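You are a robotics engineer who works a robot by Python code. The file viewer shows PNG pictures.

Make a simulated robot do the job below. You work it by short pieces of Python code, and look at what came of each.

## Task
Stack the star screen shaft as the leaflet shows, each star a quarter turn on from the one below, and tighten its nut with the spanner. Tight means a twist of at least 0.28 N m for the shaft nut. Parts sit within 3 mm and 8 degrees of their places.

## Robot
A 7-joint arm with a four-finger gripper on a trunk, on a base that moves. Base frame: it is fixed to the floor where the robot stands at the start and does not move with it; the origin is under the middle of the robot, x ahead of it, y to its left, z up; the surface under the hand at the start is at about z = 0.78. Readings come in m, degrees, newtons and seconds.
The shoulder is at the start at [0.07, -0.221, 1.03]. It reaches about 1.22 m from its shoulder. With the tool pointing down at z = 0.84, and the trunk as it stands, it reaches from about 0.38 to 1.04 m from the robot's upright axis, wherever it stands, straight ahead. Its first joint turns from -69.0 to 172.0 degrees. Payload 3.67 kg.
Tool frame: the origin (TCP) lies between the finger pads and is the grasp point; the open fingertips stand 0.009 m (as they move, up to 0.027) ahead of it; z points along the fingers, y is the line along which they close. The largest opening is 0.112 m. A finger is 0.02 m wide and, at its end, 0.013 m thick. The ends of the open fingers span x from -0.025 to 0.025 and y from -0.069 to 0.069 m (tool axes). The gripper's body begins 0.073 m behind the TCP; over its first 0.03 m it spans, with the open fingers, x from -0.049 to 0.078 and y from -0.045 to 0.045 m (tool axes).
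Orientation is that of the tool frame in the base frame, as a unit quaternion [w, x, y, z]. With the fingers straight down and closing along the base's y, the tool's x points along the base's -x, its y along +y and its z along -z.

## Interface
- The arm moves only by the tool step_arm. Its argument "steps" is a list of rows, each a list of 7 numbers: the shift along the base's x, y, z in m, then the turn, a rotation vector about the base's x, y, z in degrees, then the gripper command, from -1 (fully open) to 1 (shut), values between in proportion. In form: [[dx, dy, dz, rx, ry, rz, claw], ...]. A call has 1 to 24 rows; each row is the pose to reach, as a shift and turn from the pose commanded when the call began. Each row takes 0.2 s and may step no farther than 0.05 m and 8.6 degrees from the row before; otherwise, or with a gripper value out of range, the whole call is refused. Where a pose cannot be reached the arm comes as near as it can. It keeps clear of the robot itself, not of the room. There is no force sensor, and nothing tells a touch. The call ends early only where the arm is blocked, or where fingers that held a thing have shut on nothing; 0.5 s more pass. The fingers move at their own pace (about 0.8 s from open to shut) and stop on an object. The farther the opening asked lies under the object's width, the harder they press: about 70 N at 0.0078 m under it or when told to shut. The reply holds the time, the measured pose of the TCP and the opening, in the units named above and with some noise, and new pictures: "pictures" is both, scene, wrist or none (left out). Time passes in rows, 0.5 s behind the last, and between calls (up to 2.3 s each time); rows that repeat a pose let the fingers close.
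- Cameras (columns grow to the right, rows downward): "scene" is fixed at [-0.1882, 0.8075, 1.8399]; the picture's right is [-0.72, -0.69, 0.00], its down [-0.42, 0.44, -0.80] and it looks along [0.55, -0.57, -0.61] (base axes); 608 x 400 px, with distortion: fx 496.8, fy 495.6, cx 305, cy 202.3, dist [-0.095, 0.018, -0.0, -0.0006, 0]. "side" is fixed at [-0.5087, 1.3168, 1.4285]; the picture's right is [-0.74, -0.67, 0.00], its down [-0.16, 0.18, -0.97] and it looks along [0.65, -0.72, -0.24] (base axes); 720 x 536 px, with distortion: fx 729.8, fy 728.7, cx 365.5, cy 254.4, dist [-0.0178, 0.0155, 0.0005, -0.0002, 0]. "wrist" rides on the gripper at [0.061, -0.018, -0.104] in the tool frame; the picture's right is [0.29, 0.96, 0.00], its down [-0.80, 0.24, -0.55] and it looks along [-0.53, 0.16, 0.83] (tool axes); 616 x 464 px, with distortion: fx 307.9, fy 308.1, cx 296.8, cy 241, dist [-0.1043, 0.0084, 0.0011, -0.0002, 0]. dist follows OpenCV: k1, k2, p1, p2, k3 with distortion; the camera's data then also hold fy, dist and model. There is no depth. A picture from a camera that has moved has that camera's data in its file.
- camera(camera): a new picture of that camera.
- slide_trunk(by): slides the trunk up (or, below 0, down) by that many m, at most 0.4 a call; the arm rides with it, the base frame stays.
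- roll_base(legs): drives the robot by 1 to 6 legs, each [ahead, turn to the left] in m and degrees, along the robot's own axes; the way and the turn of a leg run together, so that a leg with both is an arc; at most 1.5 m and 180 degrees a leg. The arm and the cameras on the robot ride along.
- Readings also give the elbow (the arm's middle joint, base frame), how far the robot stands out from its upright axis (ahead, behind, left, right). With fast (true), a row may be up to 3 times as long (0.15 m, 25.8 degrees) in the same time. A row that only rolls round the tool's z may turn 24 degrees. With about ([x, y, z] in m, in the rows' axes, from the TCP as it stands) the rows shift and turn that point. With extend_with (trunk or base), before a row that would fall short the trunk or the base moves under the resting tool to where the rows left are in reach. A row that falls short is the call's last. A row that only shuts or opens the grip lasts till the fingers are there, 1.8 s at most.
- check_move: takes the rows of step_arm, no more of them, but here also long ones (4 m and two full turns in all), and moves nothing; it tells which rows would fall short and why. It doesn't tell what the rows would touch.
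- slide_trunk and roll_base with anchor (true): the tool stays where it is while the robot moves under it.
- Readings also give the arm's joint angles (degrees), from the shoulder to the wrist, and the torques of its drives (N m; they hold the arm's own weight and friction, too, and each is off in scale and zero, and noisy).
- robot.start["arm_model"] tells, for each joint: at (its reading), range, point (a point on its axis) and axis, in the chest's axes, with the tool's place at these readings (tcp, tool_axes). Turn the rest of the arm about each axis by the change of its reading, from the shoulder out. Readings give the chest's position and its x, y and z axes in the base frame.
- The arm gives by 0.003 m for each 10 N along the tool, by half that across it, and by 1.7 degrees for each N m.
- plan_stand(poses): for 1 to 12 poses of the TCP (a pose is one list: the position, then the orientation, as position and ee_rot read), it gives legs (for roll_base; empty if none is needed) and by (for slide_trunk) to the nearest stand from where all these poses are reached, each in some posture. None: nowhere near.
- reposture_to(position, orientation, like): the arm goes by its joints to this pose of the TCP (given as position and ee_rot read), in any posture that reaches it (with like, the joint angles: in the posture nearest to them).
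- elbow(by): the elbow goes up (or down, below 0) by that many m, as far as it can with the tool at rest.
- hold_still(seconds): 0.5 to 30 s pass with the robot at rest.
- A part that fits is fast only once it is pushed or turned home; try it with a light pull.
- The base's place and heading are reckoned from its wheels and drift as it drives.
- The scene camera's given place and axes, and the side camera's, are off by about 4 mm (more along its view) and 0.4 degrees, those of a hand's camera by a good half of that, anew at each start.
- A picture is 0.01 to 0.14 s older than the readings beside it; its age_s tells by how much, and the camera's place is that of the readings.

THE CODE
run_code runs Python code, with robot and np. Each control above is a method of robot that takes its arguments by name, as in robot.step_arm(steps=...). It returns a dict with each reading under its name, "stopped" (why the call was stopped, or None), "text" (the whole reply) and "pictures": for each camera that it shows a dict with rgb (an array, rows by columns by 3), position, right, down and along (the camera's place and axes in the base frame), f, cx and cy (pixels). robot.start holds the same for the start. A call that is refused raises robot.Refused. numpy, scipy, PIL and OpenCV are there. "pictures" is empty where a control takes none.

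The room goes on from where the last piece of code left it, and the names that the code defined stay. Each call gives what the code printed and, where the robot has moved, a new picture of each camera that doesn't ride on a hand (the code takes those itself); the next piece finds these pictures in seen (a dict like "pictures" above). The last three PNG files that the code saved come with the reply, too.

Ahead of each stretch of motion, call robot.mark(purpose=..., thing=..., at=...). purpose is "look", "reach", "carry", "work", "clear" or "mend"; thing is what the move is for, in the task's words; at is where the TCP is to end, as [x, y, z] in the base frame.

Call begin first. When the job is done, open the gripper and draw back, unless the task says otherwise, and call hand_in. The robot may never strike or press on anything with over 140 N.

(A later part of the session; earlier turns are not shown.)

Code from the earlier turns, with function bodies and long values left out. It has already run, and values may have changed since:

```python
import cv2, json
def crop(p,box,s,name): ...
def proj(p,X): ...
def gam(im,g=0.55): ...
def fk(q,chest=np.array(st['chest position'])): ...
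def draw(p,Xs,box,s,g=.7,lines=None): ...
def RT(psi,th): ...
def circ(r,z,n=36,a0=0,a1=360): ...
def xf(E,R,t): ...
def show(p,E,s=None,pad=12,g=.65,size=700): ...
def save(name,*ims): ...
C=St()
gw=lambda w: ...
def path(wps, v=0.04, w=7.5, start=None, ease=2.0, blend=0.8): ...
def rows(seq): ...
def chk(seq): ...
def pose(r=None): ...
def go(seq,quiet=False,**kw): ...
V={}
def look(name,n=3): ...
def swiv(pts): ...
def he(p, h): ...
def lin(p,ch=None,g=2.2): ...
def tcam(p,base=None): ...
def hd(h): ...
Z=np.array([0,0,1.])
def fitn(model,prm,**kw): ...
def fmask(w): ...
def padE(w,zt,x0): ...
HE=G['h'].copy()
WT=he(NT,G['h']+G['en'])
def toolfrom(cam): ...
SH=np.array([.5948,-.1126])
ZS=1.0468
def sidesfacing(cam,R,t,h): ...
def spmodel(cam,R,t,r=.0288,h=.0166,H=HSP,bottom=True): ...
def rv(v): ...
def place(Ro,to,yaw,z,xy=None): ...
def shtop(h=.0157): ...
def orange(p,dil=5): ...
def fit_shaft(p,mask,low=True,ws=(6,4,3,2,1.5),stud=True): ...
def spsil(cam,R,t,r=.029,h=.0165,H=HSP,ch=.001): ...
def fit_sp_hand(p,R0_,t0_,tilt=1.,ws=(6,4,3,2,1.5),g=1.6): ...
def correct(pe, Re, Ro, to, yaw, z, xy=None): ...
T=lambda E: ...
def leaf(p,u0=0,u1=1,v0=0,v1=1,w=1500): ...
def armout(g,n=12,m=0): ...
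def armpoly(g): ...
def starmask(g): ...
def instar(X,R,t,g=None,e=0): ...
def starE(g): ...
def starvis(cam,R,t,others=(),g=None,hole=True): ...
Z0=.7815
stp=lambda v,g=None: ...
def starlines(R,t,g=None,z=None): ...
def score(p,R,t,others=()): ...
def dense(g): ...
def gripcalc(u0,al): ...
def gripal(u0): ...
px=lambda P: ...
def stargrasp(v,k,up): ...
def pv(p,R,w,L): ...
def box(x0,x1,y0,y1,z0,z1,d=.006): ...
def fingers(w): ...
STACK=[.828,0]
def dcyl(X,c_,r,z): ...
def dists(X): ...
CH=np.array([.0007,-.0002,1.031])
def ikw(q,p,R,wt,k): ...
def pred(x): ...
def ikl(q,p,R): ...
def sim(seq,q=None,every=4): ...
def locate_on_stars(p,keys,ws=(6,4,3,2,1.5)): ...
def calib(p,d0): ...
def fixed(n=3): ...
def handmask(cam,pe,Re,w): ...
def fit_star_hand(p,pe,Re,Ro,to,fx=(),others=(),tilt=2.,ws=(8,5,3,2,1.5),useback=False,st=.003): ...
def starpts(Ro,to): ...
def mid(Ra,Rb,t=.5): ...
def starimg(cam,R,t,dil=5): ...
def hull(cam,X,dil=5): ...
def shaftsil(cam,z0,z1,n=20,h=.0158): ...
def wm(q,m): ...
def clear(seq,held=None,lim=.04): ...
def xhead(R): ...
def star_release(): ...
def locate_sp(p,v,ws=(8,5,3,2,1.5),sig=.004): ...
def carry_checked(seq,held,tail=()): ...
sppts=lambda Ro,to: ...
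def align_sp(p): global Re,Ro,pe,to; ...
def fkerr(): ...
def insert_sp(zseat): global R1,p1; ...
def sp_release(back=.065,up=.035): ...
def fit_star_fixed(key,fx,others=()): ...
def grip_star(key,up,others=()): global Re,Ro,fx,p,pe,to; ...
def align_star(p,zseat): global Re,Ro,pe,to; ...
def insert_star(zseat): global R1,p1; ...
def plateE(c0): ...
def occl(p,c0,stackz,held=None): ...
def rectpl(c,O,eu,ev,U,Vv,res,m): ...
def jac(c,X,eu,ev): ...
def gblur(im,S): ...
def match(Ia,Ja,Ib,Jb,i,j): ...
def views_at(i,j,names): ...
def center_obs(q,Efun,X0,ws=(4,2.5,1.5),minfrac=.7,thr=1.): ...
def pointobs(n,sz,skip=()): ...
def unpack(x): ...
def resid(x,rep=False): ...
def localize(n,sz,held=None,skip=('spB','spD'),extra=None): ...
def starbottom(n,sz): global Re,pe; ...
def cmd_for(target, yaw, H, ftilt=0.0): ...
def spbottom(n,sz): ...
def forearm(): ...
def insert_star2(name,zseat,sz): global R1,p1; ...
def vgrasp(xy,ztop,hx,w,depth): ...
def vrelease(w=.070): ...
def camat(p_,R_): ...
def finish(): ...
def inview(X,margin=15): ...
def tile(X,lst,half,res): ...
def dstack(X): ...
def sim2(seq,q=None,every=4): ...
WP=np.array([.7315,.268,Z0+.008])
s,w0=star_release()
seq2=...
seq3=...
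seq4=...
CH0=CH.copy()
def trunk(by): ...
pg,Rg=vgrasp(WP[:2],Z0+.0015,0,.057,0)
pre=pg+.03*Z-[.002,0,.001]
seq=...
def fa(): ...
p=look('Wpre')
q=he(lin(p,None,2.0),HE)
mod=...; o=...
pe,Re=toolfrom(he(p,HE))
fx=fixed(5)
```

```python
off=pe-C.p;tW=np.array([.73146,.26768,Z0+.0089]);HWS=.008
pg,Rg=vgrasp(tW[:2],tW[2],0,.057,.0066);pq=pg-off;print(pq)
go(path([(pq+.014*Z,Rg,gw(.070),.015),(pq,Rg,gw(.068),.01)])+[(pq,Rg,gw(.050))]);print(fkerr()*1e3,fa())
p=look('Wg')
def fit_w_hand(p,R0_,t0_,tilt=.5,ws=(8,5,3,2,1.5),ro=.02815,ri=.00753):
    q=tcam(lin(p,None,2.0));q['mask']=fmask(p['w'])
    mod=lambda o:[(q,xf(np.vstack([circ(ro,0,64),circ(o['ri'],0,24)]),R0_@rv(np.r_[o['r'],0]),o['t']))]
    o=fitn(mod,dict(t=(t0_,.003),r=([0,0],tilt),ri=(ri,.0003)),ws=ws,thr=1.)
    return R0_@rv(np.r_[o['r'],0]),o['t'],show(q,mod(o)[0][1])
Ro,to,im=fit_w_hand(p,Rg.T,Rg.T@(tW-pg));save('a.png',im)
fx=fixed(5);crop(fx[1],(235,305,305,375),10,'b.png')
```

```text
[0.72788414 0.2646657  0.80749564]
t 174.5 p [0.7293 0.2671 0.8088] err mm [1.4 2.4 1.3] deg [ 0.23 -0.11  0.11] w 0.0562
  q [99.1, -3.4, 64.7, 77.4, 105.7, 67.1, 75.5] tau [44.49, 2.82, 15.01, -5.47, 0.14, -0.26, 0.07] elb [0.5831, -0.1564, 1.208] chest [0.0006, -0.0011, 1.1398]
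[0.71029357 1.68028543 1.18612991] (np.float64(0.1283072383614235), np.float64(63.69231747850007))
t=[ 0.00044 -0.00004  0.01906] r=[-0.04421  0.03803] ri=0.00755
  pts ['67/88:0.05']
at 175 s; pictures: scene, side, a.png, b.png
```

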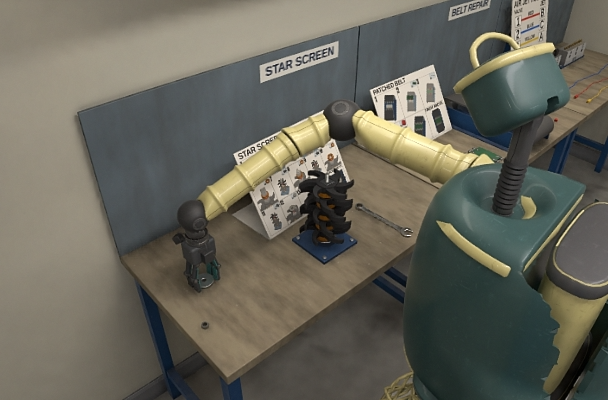

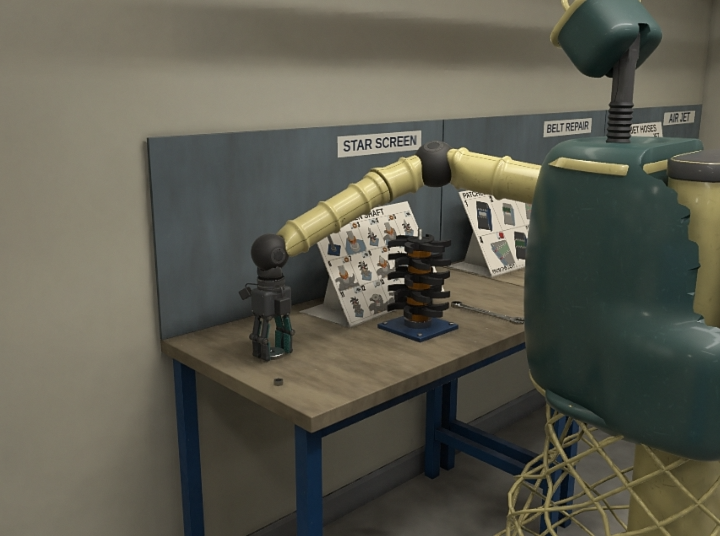

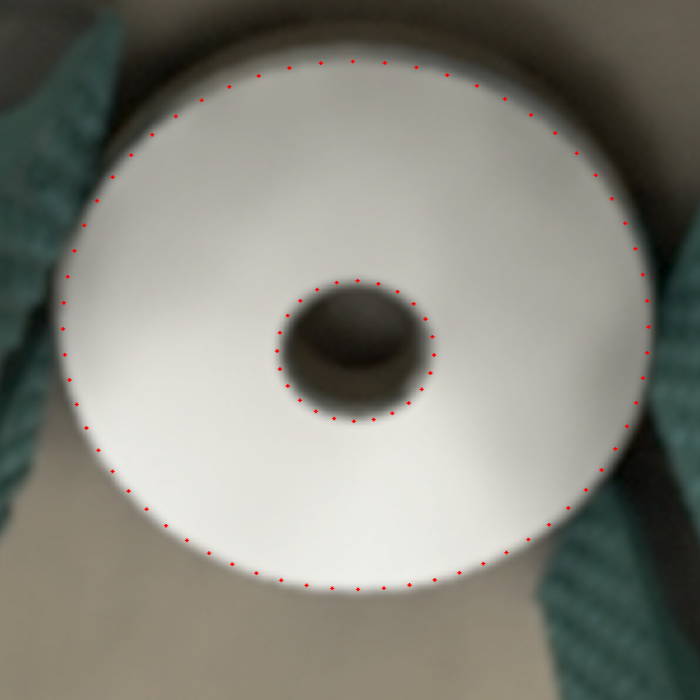

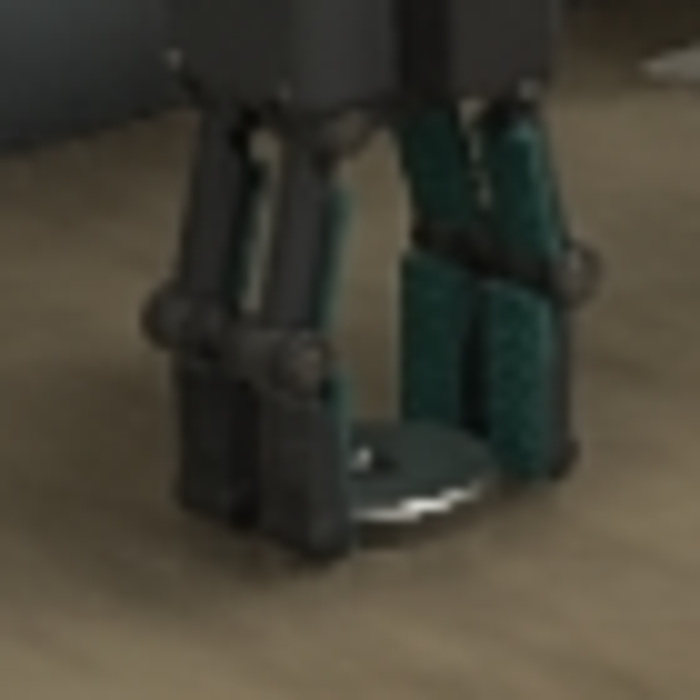

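```python
q=tcam(p);ims=[]
for hh in (None,.007,.009,.011):
    L=[] if hh is None else [xf(circ(.029,-hh,60,-60,80),Ro,to)[:,:3],xf(circ(.0065,-hh,40,120,270),Ro,to)[:,:3]]
    ims.append(draw(q,L,np.array([255,130,345,240]),4,.45))
save('a.png',*ims)
ims=[]
f0=fixed(1)
for nm in ('L1pre','L0pre','L1g'):
    c_=he(V[nm],HE);u=proj(c_,tW).astype(int);b=np.array([max(0,u[0]-35),u[1]-45,max(0,u[0]-35)+75,u[1]+45])
    qq=he(lin(V[nm],[-3,0,3],1.),HE)
    o=fitn(lambda o:[(qq,xf(circ(.0287,-.0005,48),np.eye(3),np.r_[o['t'],Z0+.009]))],dict(t=(tW[:2],.005)),ws=(3,2,1.5),thr=1.)
    T_=np.r_[o['t'],Z0+.009]
    ims.append(draw(c_,[circ(.029,-hh,4,a0,a0+10)[:,:3]+T_ for a0 in (170,210,250) for hh in (.001,.008,.010,.012,.001,.001)],b,7,.8))
save('b.png',*ims)
```

```text
t=[0.72935 0.26706]
  pts ['48/48:0.61']
t=[0.73101 0.26709]
  pts ['44/48:0.64']
t=[0.73179 0.26709]
  pts ['31/48:0.35']
at 175 s; pictures: a.png, b.png
```

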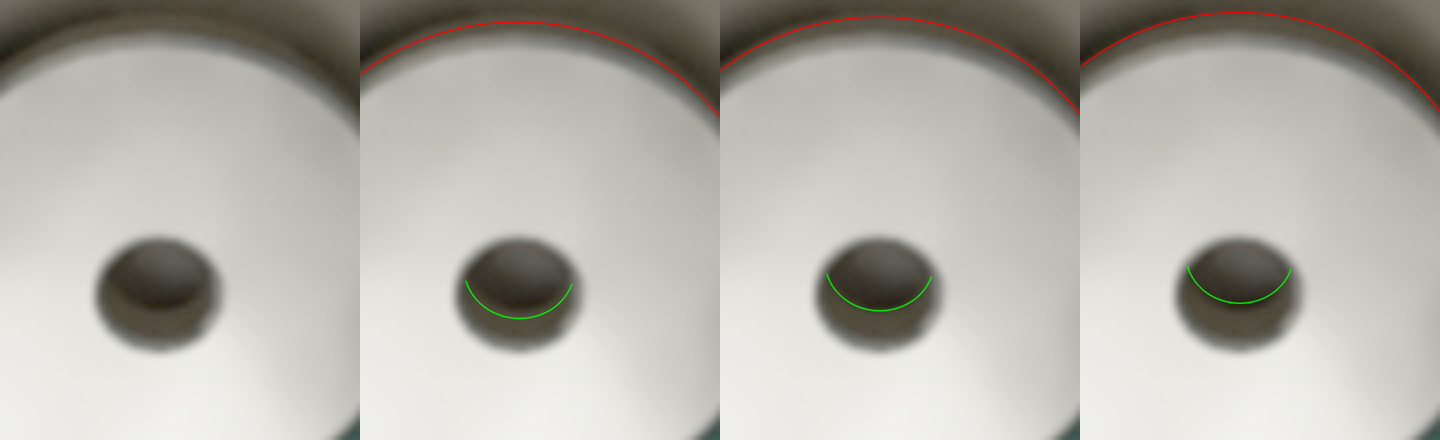

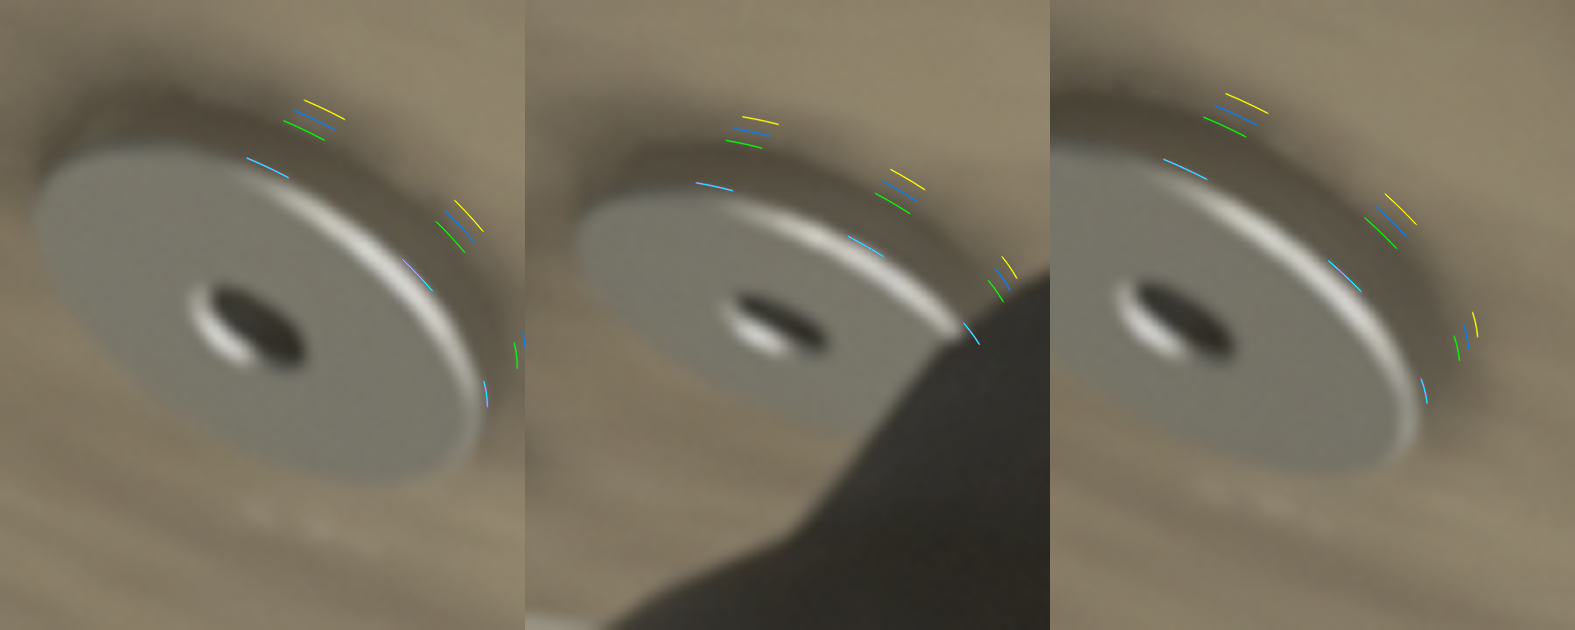

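```python
HWS=.010
Rp=RT(100,0);pp=np.r_[SH,ZS+.0035+HWS]-Rp@to-[.0018,-.0003,.0005];print(pp)
seq=path([(C.p+.05*Z,None,None,.03),([.68,.12,1.05],mid(C.R,Rp,.55),None),(pp+.025*Z+[.008,.025,0],Rp,None),(pp+.012*Z,Rp,None,.02),(pp,Rp,None,.01)])
wpts=xf(np.vstack([circ(.029,0),circ(.029,-HWS),circ(.018,-HWS),circ(.007,-HWS)]),Ro,to)[:,:3]
carry_checked(seq,wpts,[(pp-.03*Z,Rp,C.g)]);sim2(seq)
robot.mark(purpose='carry',thing='washer',at=[float(a) for a in pp-.03*Z])
go(seq);p=look('Wal');Ro,to,im=fit_w_hand(p,Ro,to,ws=(3,2,1.5));save('a.png',im);save('b.png',gam(p['rgb'],.7))
def wbottom(n,H=None):
    global pe,Re
    pe,Re=toolfrom(localize(n,1.021,extra=hull(WT|{'rgb':V[n]['rgb']},xf(circ(.032,0),Ro,to)[:,:3],7)));b_=pe+Re@(to+[0,0,H or HWS])-[*SH,ZS]
    print('bottom',(b_*1e3).round(2),'tilt',np.degrees(Re[:2,2]).round(2),'tool-cmd',((pe-V[n]['cp'])*1e3).round(2),'fkerr',(fkerr()*1e3).round(2));return b_
b_=wbottom('Wal')
```

```text
[ 0.59311768 -0.11272814  1.07885563]
20 {('fing', 'table'): (0.0045, 0), ('held', 'table'): (0.0015, 0), ('held', 'stack'): (0.0338, 19), ('fing', 'shaft'): (0.0193, 19), ('held', 'shaft'): (0.003, 19), ('fing', 'stack'): (0.0368, 19)}
every row is in reach
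3 [0.719 0.237 0.894] [105.   1.  68.  84. 108.  71.  66.] elb [ 0.58 -0.2   1.26] sw 65 d_stack 0.134
7 [0.694 0.161 0.995] [110.  12.  74.  94. 109.  78.  38.] elb [ 0.56 -0.29  1.31] sw 68 d_stack 0.187
11 [0.657 0.059 1.066] [113.  24.  79. 105. 110.  84.  10.] elb [ 0.52 -0.4   1.33] sw 73 d_stack 0.236
15 [ 0.607 -0.073  1.099] [115.  40.  83. 117. 111.  89. -21.] elb [ 0.45 -0.53  1.31] sw 79 d_stack 0.258
19 [ 0.593 -0.113  1.079] [114.  45.  82. 121. 109.  89. -26.] elb [ 0.43 -0.57  1.29] sw 81 d_stack 0.254
t 178.8 p [ 0.5944 -0.1105  1.0788] err mm [ 1.3  2.2 -0.1] deg [0.07 0.09 0.23] w 0.0562
  q [113.5, 45.0, 82.4, 120.7, 108.9, 89.5, -25.7] tau [32.19, -6.66, 16.1, -7.17, 0.11, -0.45, 0.13] elb [0.4338, -0.5633, 1.2894] chest [0.0006, -0.0013, 1.1399]
t=[ 0.00053 -0.00001  0.0186 ] r=[0.16704 0.1633 ] ri=0.00755
  pts ['59/88:0.15']
leaf 52 0.059 ['bolt2'] [-0.6 -0.2] e [ 0.8 -0.7  1.   1.4  1.1  2.3] sd mm [0.13 0.1  0.15]
bottom [0.75 2.84 2.44] tilt [0.2  0.25] tool-cmd [ 2.43  2.32 -1.02] fkerr [1.33 1.83 0.12]
at 179 s; pictures: scene, side, a.png, b.png
```

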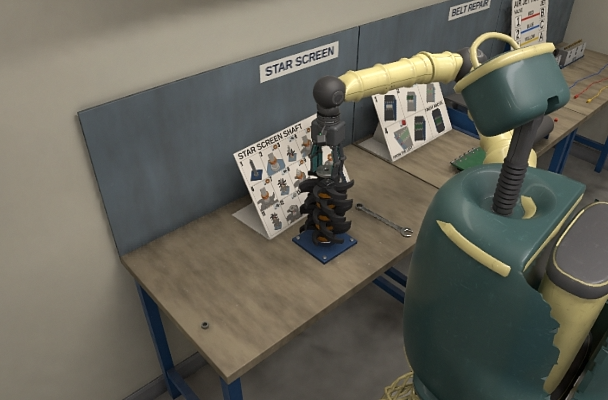

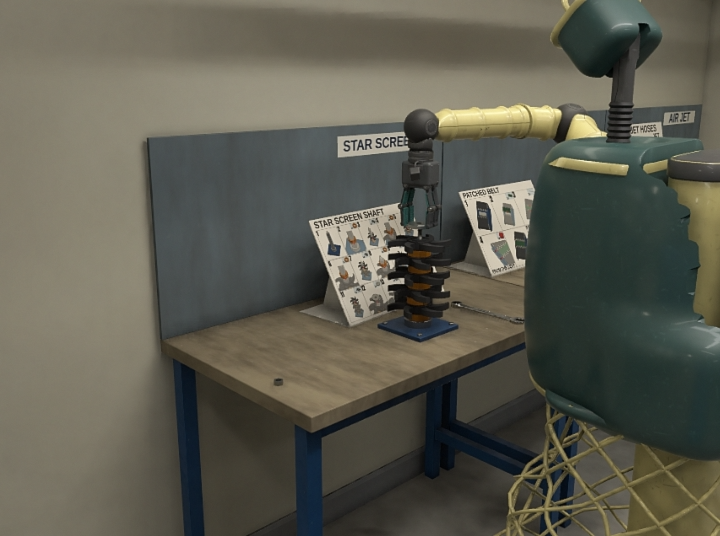

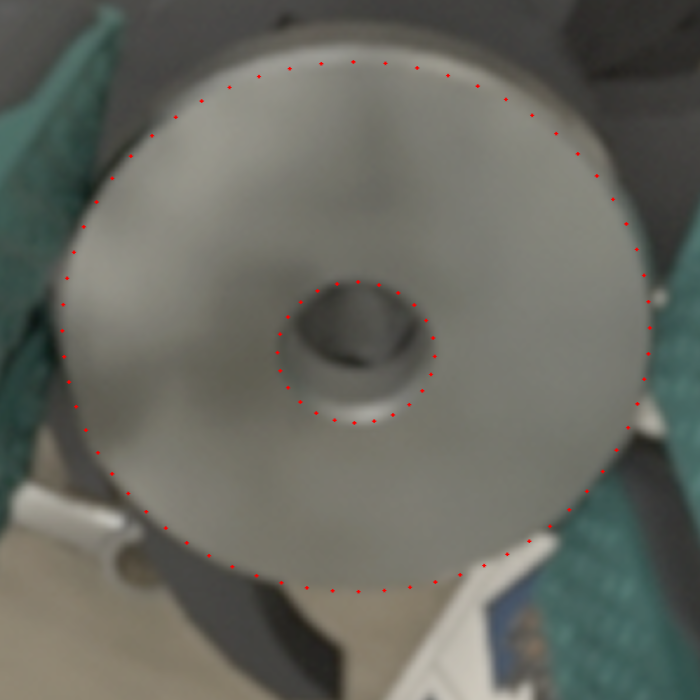

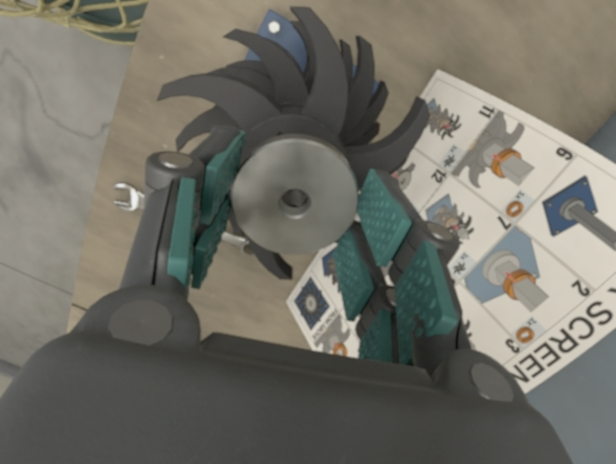

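```python
to=np.array([.0003,0,.0193])
def studview(n,s=9,g=.5,box=(262,165,330,233)):
    q=tcam(V[n]);T_=lambda E:(E[:,:3]+[*SH,ZS]-pe)@Re
    return np.hstack([draw(q,[],np.array(box),s,g),draw(q,[T_(circ(.005,0,41,0,359.9)),T_(circ(.006,-.001,41,0,359.9))],np.array(box),s,g)])
b_=wbottom('Wal');save('a.png',studview('Wal'))
p1=C.p-b_+[.0001,-.0001,0]
go([(p1+.0015*Z,C.R,C.g),(p1+.0003*Z,C.R,C.g)]);p=look('Wal2');b_=wbottom('Wal2');save('b.png',studview('Wal2'))
```

```text
leaf 52 0.059 ['bolt2'] [-0.6 -0.2] e [ 0.8 -0.7  1.   1.4  1.1  2.3] sd mm [0.13 0.1  0.15]
bottom [0.8  2.62 1.73] tilt [0.2  0.25] tool-cmd [ 2.43  2.32 -1.02] fkerr [1.33 1.83 0.12]
t 179.4 p [ 0.5916 -0.1121  1.0779] err mm [-0.8  3.3  0.5] deg [0.07 0.09 0.23] w 0.0562
  q [113.5, 45.4, 82.4, 121.0, 108.9, 89.5, -25.7] tau [32.64, -6.34, 16.17, -7.5, 0.2, -0.14, -0.04] elb [0.4295, -0.5661, 1.2911] chest [0.0007, -0.0016, 1.1398]
leaf 54 0.046 ['bolt2'] [-0.3 -0.1] e [-1.1 -0.8  0.4  0.3  1.8  1. ] sd mm [0.12 0.1  0.14]
bottom [-0.58  0.26  1.02] tilt [0.22 0.24] tool-cmd [ 1.74  2.69 -0.3 ] fkerr [0.48 1.52 0.95]
at 179 s; pictures: scene, side, a.png, b.png
```

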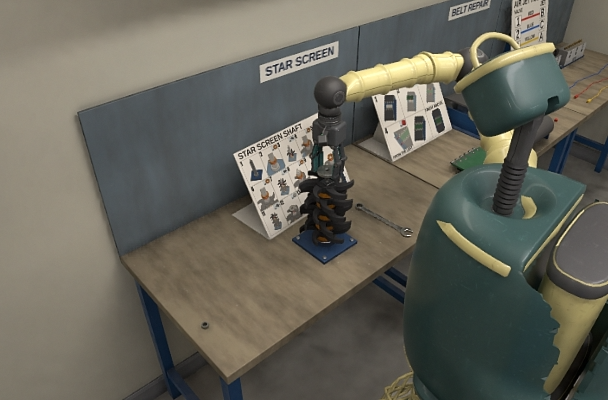

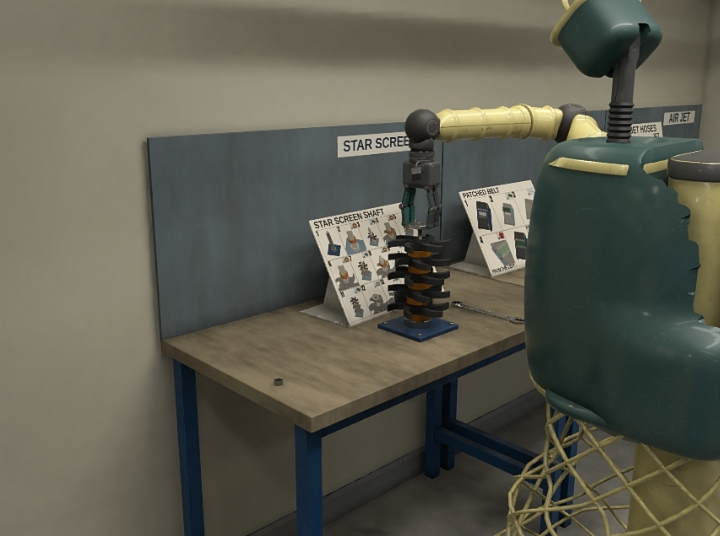

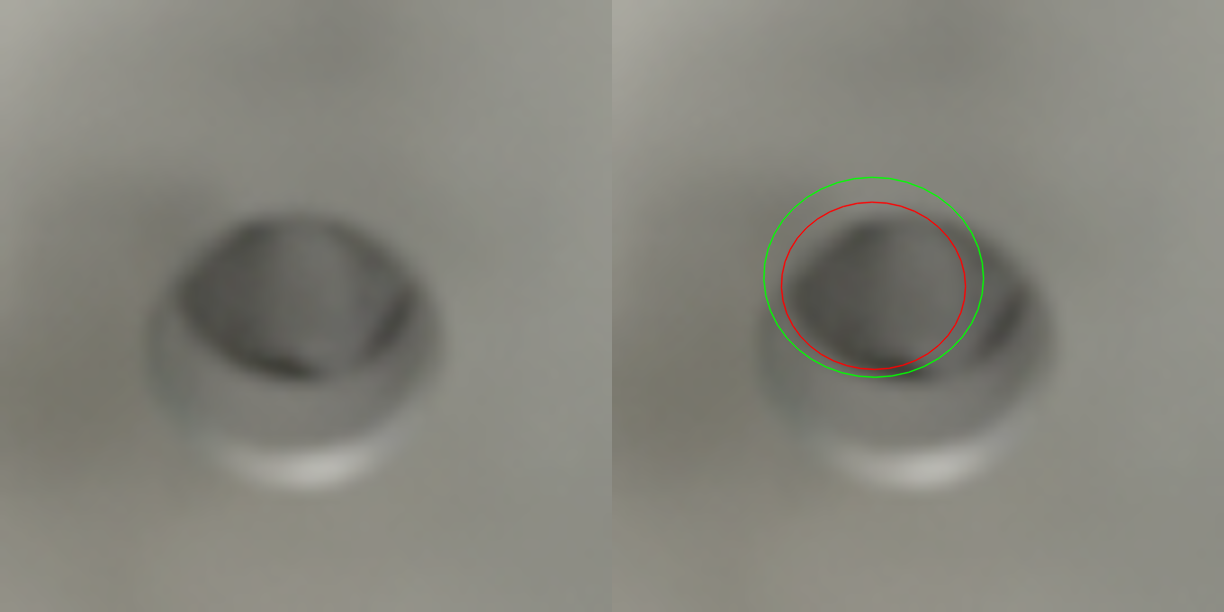

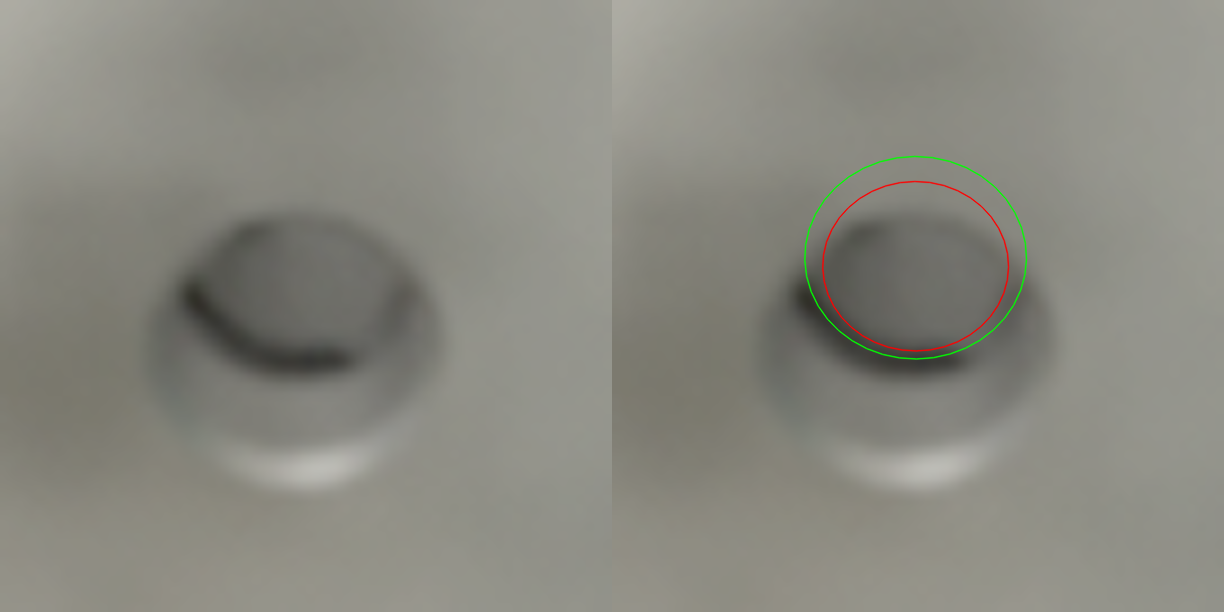

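```python
p1=C.p-b_+[0,.0003,0]
go([(p1-.001*Z,C.R,C.g),(p1-.0035*Z,C.R,C.g),(p1-.006*Z,C.R,C.g)]);p=look('Win');b_=wbottom('Win');save('a.png',studview('Win'))
Ro2,to2,im=fit_w_hand(p,Ro,to,tilt=3,ws=(3,2,1.5))
if b_[2]<-.0045 and abs(to2[2]-.0186)<.0012:
    pb=C.p-(ZS+b_[2]-1.0195)*Z
    go(path([(pb,None,None,.008)]));p=look('Wdn');b_=wbottom('Wdn');print(ZS+b_[2]);save('b.png',studview('Wdn',6,.6,(240,140,350,250)))
    Ro2,to2,im=fit_w_hand(p,Ro,to,tilt=3,ws=(3,2,1.5))
fx=fixed(5);crop(fx[1],(380,200,460,280),10,'c.png')
```

```text
t 180.3 p [ 0.5952 -0.1132  1.0718] err mm [2.2 2.2 1.4] deg [0.07 0.09 0.23] w 0.0562
  q [113.2, 45.3, 82.0, 121.1, 108.3, 89.1, -25.7] tau [31.92, -4.15, 15.09, -6.95, -0.1, -0.54, -0.15] elb [0.4316, -0.5663, 1.2865] chest [0.0008, -0.0014, 1.1399]
leaf 47 0.047 ['bolt2'] [-0.5 -0.1] e [-0.7  0.1  1.3  1.2  1.1  1.8] sd mm [0.13 0.12 0.16]
bottom [ 0.28 -0.67 -5.9 ] tilt [0.18 0.23] tool-cmd [ 2.04  1.72 -0.2 ] fkerr [1.24 2.18 1.9 ]
t=[0.00052 0.00003 0.01864] r=[-0.37751  0.21575] ri=0.00751
  pts ['60/88:0.14']
t 181.6 p [ 0.5935 -0.1136  1.0487] err mm [ 0.5  1.8 -0.3] deg [0.07 0.09 0.23] w 0.0562
  q [112.0, 45.4, 80.7, 122.0, 106.5, 87.5, -25.2] tau [31.77, -5.49, 14.5, -4.99, 0.06, -0.5, 0.21] elb [0.4324, -0.5686, 1.2819] chest [0.0007, -0.0015, 1.1399]
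leaf 40 0.051 ['bolt2'] [-0.5 -0.1] e [ 0.7 -0.5  0.1  1.8  1.1 -1. ] sd mm [0.13 0.2  0.19]
bottom [  0.32  -0.01 -27.67] tilt [0.16 0.24] tool-cmd [ 2.1   2.38 -0.57] fkerr [0.21 2.45 0.09]
1.019131095725805
t=[ 0.00049 -0.00008  0.01868] r=[-0.81372 -0.11084] ri=0.00767
  pts ['54/88:0.19']
at 182 s; pictures: scene, side, a.png, b.png, c.png
```

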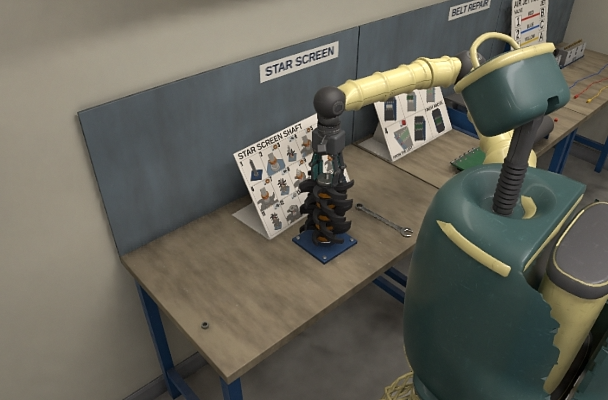

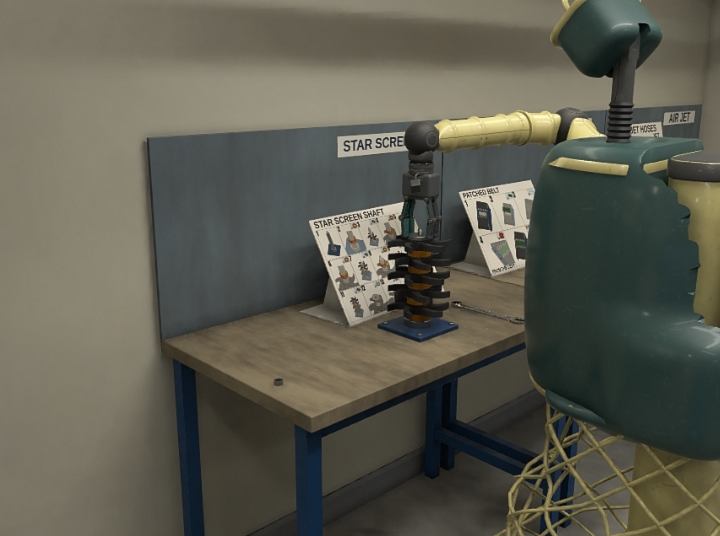

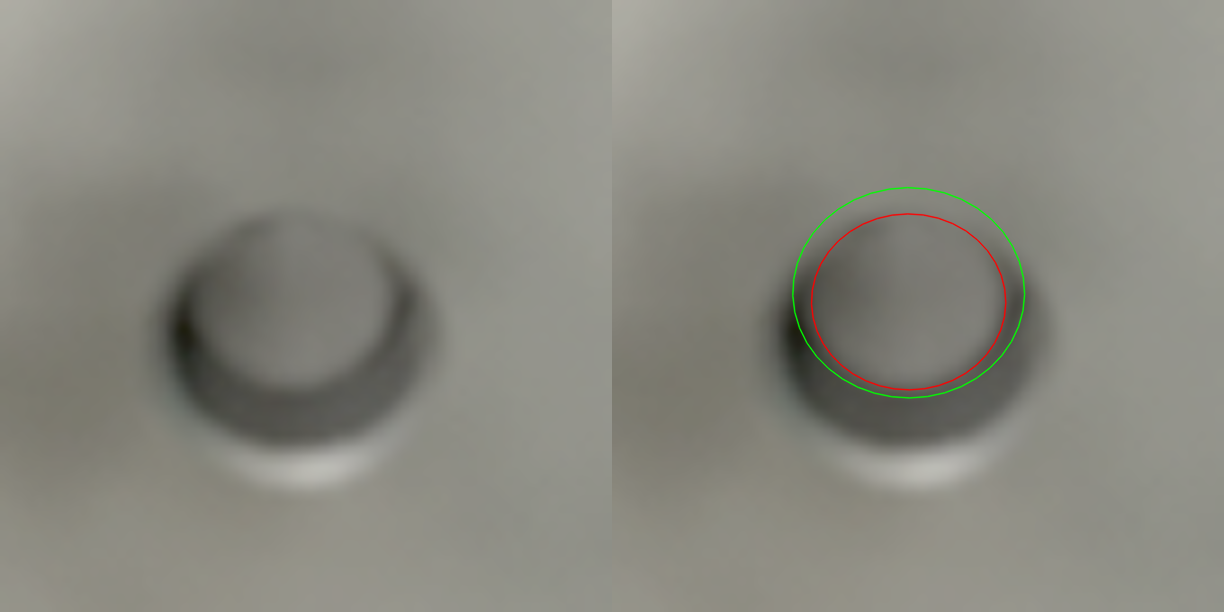

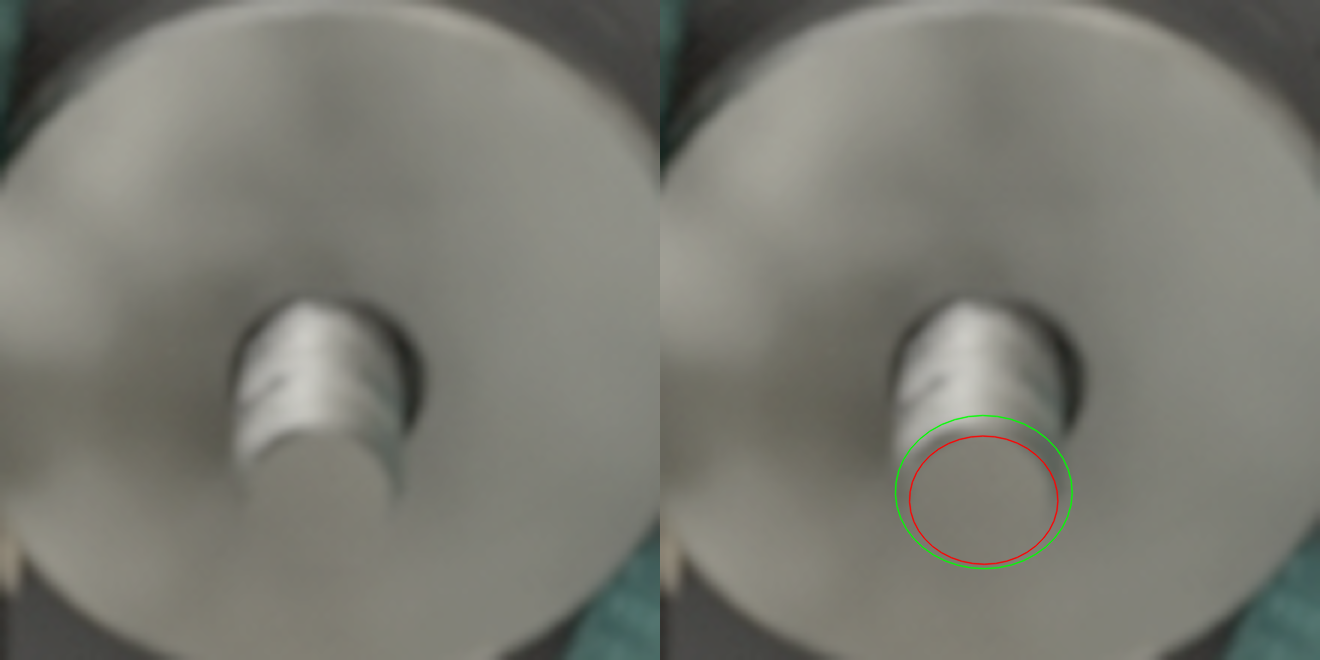

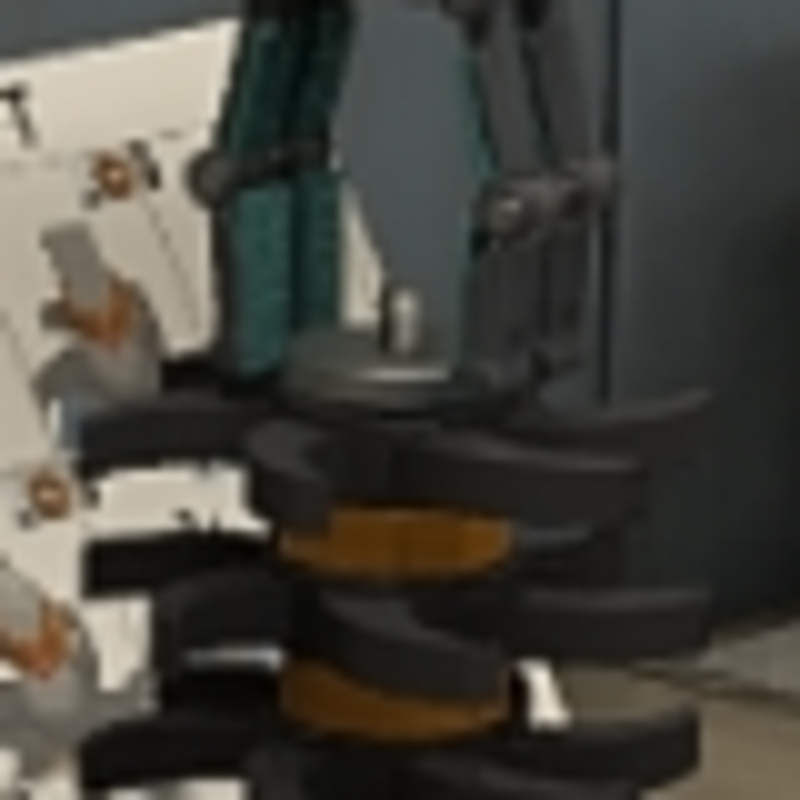

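```python
robot.mark(purpose='clear',thing='washer',at=[float(a) for a in C.p+.07*Z])
go(vrelease(.068));p=look('Wrel');Ro2,to2,im=fit_w_hand(p,Ro,to,tilt=.3,ws=(3,2,1.5))
trunk(.07)
p=look('Wup');cam=localize('Wup',1.021);pe,Re=toolfrom(cam);print('tool-cmd',(pe-C.p)*1e3)
save('a.png',cv2.resize(gam(p['rgb'],.6),None,fx=2,fy=2,interpolation=cv2.INTER_CUBIC))
q=lin(cam,None,1.6);q['mask']=fmask(p['w'])
mod=lambda o:[(q,xf(circ(.0282,0,64),np.eye(3),o['t'])),(q,xf(circ(.005,0,24),np.eye(3),o['s']))]
o=fitn(mod,dict(t=(np.r_[SH,1.029],[.0006,.0006,.003]),s=(np.r_[SH,ZS],[.0006,.0006,.0003])),ws=(3,2,1.5),thr=1.);save('b.png',show(cam,np.vstack([m[1] for m in mod(o)])))
fx=fixed(5);crop(fx[1],(375,215,465,345),8,'c.png')
```

```text
t 182.2 p [ 0.5925 -0.1115  1.0493] err mm [-0.5  3.9  0.3] deg [0.07 0.09 0.23] w 0.0677
  q [112.1, 45.4, 80.7, 121.9, 106.6, 87.5, -25.3] tau [31.8, -6.15, 16.0, -4.91, 0.19, -0.33, 0.16] elb [0.4324, -0.5686, 1.2819] chest [0.0006, -0.0014, 1.1399]
t=[ 0.00038 -0.00033  0.01904] r=[-0.1122  -0.44384] ri=0.00765
  pts ['79/88:0.18']
183.6 None [0.0003, -0.0007, 1.2095] [ 0.0007 -0.0002  1.211 ] err [1.6 2.4 0.1] fkerr [ 0.7  3.9 -0.8] [111.5, 45.4, 81.2, 121.9, 106.3, 87.7, -25.1]
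leaf 70 0.059 ['bolt2'] [-0.2 -0.2] e [-0.6 -1.6 -1.4  1.1  2.   0.8] sd mm [0.13 0.08 0.12]
tool-cmd [ 2.01554953  3.45561208 -1.77455207]
t=[ 0.59478 -0.11152  1.02972] s=[ 0.59484 -0.11258  1.04678]
  pts ['64/64:0.16', '20/24:0.60']
at 184 s; pictures: scene, side, a.png, b.png, c.png
```

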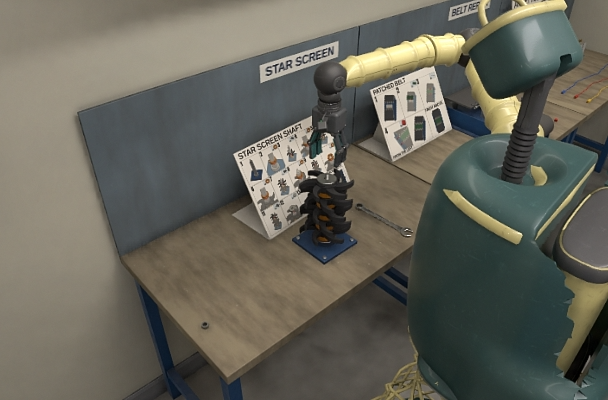

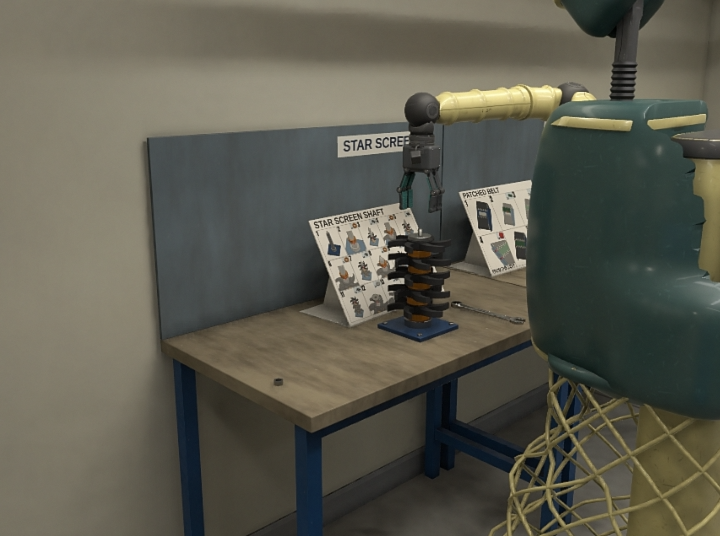

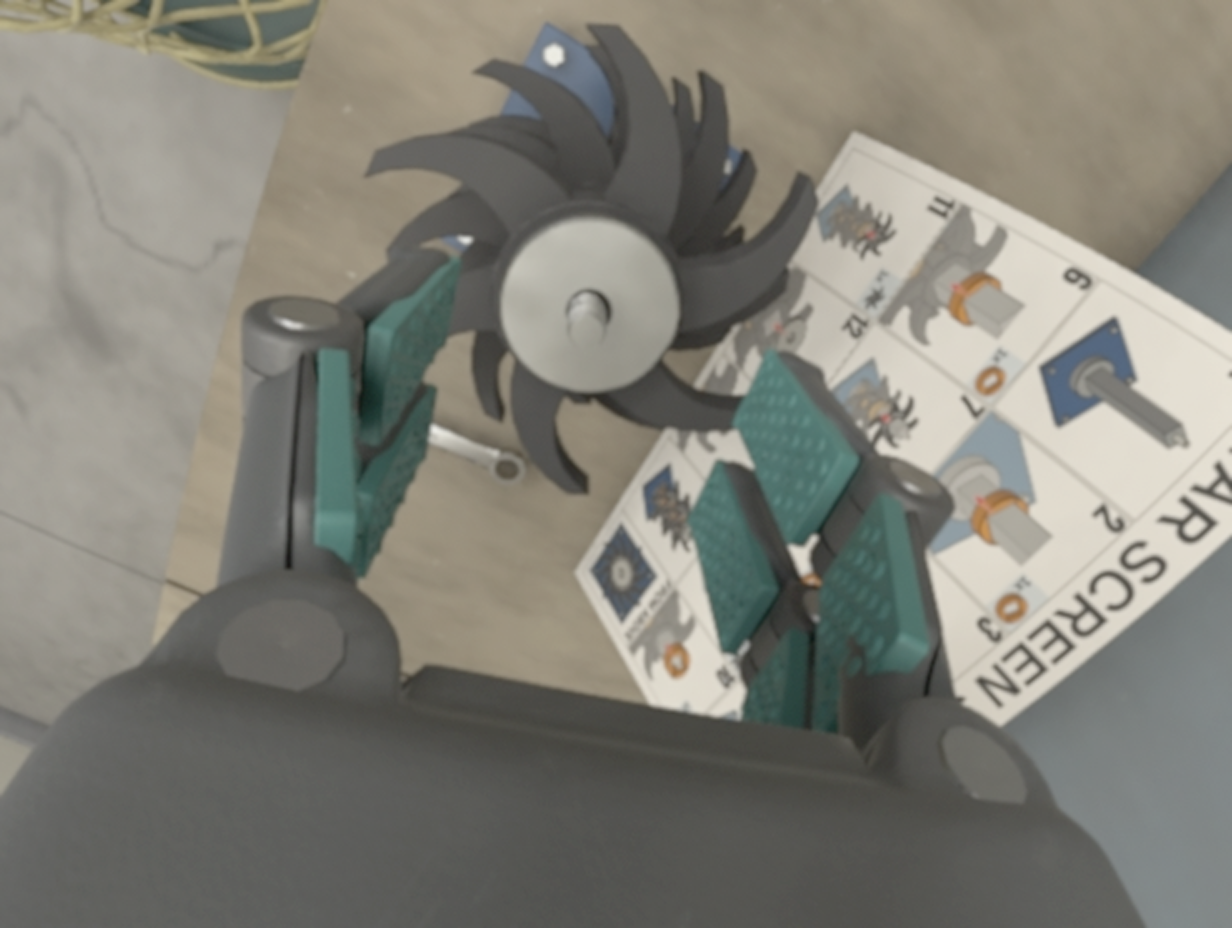

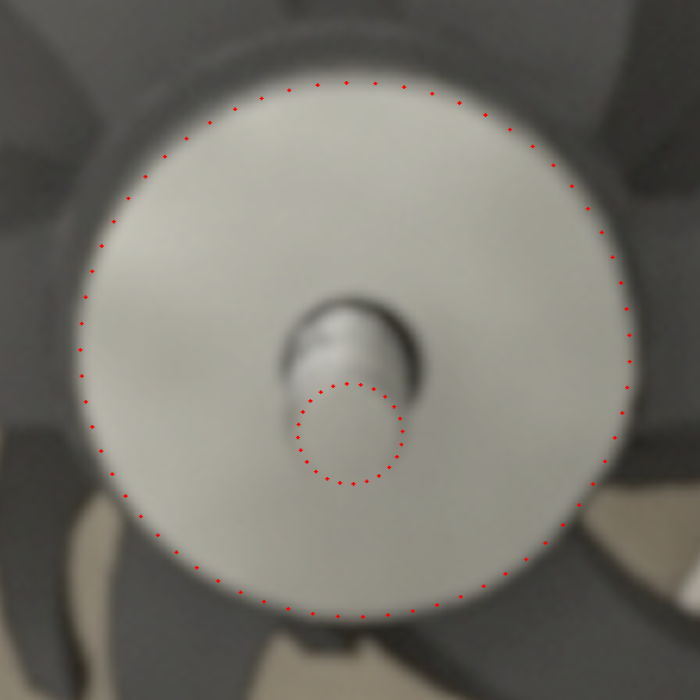

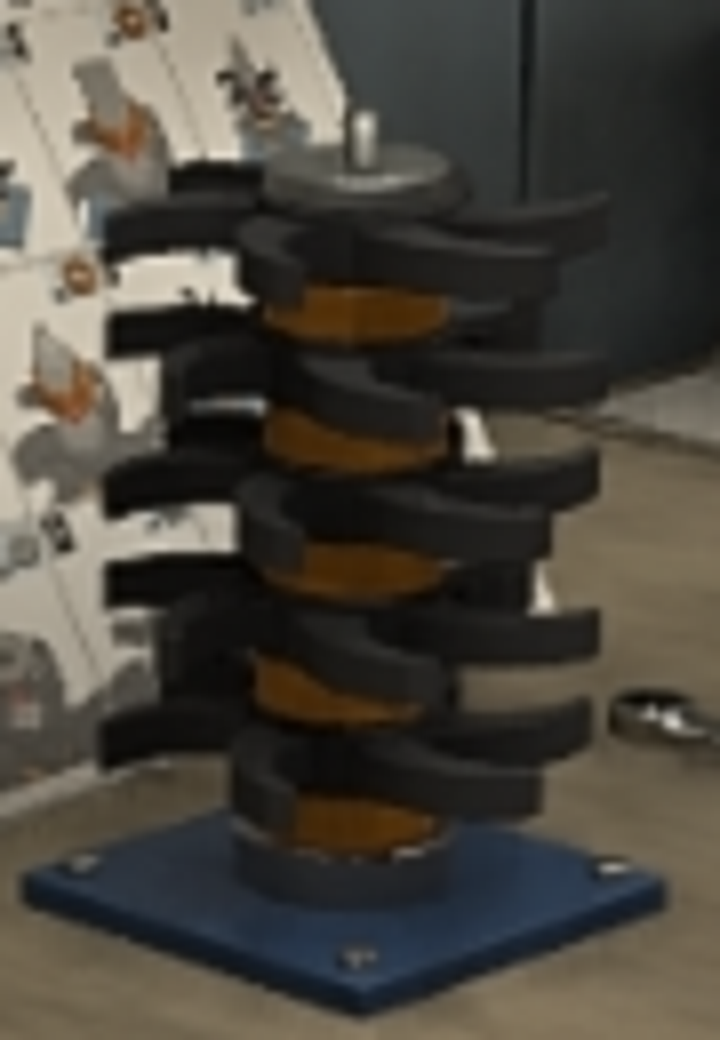

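```python
ZW=1.029;STACK[:]=[1.024,1]
NP=np.array([.5955,.3655,Z0+.0108])
pg,Rg=vgrasp(NP[:2],Z0+.002,195,.0162,0);pre=pg+.04*Z-[.002,.003,0]
seq=path([([.597,.1,1.07],mid(C.R,Rg,.45),gw(.05)),(pre+.06*Z-[0,.02,0],Rg,gw(.040)),(pre,Rg,gw(.040),.02)])
sim2(seq+[(pg,Rg,0)]);clear(seq);t_=robot.check_move(steps=rows(seq+[(pg,Rg,0)]))['text'];print(t_);assert t_.startswith('every')
robot.mark(purpose='reach',thing='shaft nut',at=[float(a) for a in pg])
go(seq);print(fa(),fkerr()*1e3)
p=look('Npre',5);save('a.png',gam(p['rgb'],.7));u=proj(he(p,HE),NP).astype(int);crop(gam(p['rgb'],.8),(u[0]-35,u[1]-35,u[0]+35,u[1]+35),12,'b.png')
```

```text
3 [0.595 0.003 1.092] [108.  32.  83. 118. 104.  85. -40.] elb [ 0.51 -0.47  1.35] sw 79 d_stack 0.274
7 [0.596 0.146 1.04 ] [102.  16.  83. 109. 100.  83. -62.] elb [ 0.57 -0.33  1.31] sw 79 d_stack 0.241
11 [0.594 0.278 0.953] [ 95.   1.  81.  96.  94.  80. -87.] elb [ 0.59 -0.2   1.25] sw 80 d_stack 0.190
15 [0.593 0.355 0.872] [  90.   -8.   77.   85.   91.   77. -102.] elb [ 0.58 -0.11  1.2 ] sw 80 d_stack 0.149
18 [0.596 0.366 0.81 ] [  86.  -10.   74.   81.   88.   74. -103.] elb [ 0.57 -0.1   1.16] sw 81 d_stack 0.117
18 {}
every row is in reach
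t 187.6 p [0.5933 0.3665 0.8536] err mm [-0.2  4.   3.5] deg [-0.1  -0.13 -0.07] w 0.0409
  q [89.1, -9.4, 76.1, 83.1, 90.7, 76.3, -102.4] tau [38.51, 0.72, 17.38, -1.06, 0.08, -0.36, 0.08] elb [0.5753, -0.1006, 1.1889] chest [0.0001, 0.0003, 1.2059]
(np.float64(0.14244425880442282), np.float64(79.86614169959319)) [-0.09214402  3.73086168  3.89216   ]
at 188 s; pictures: scene, side, a.png, b.png
```

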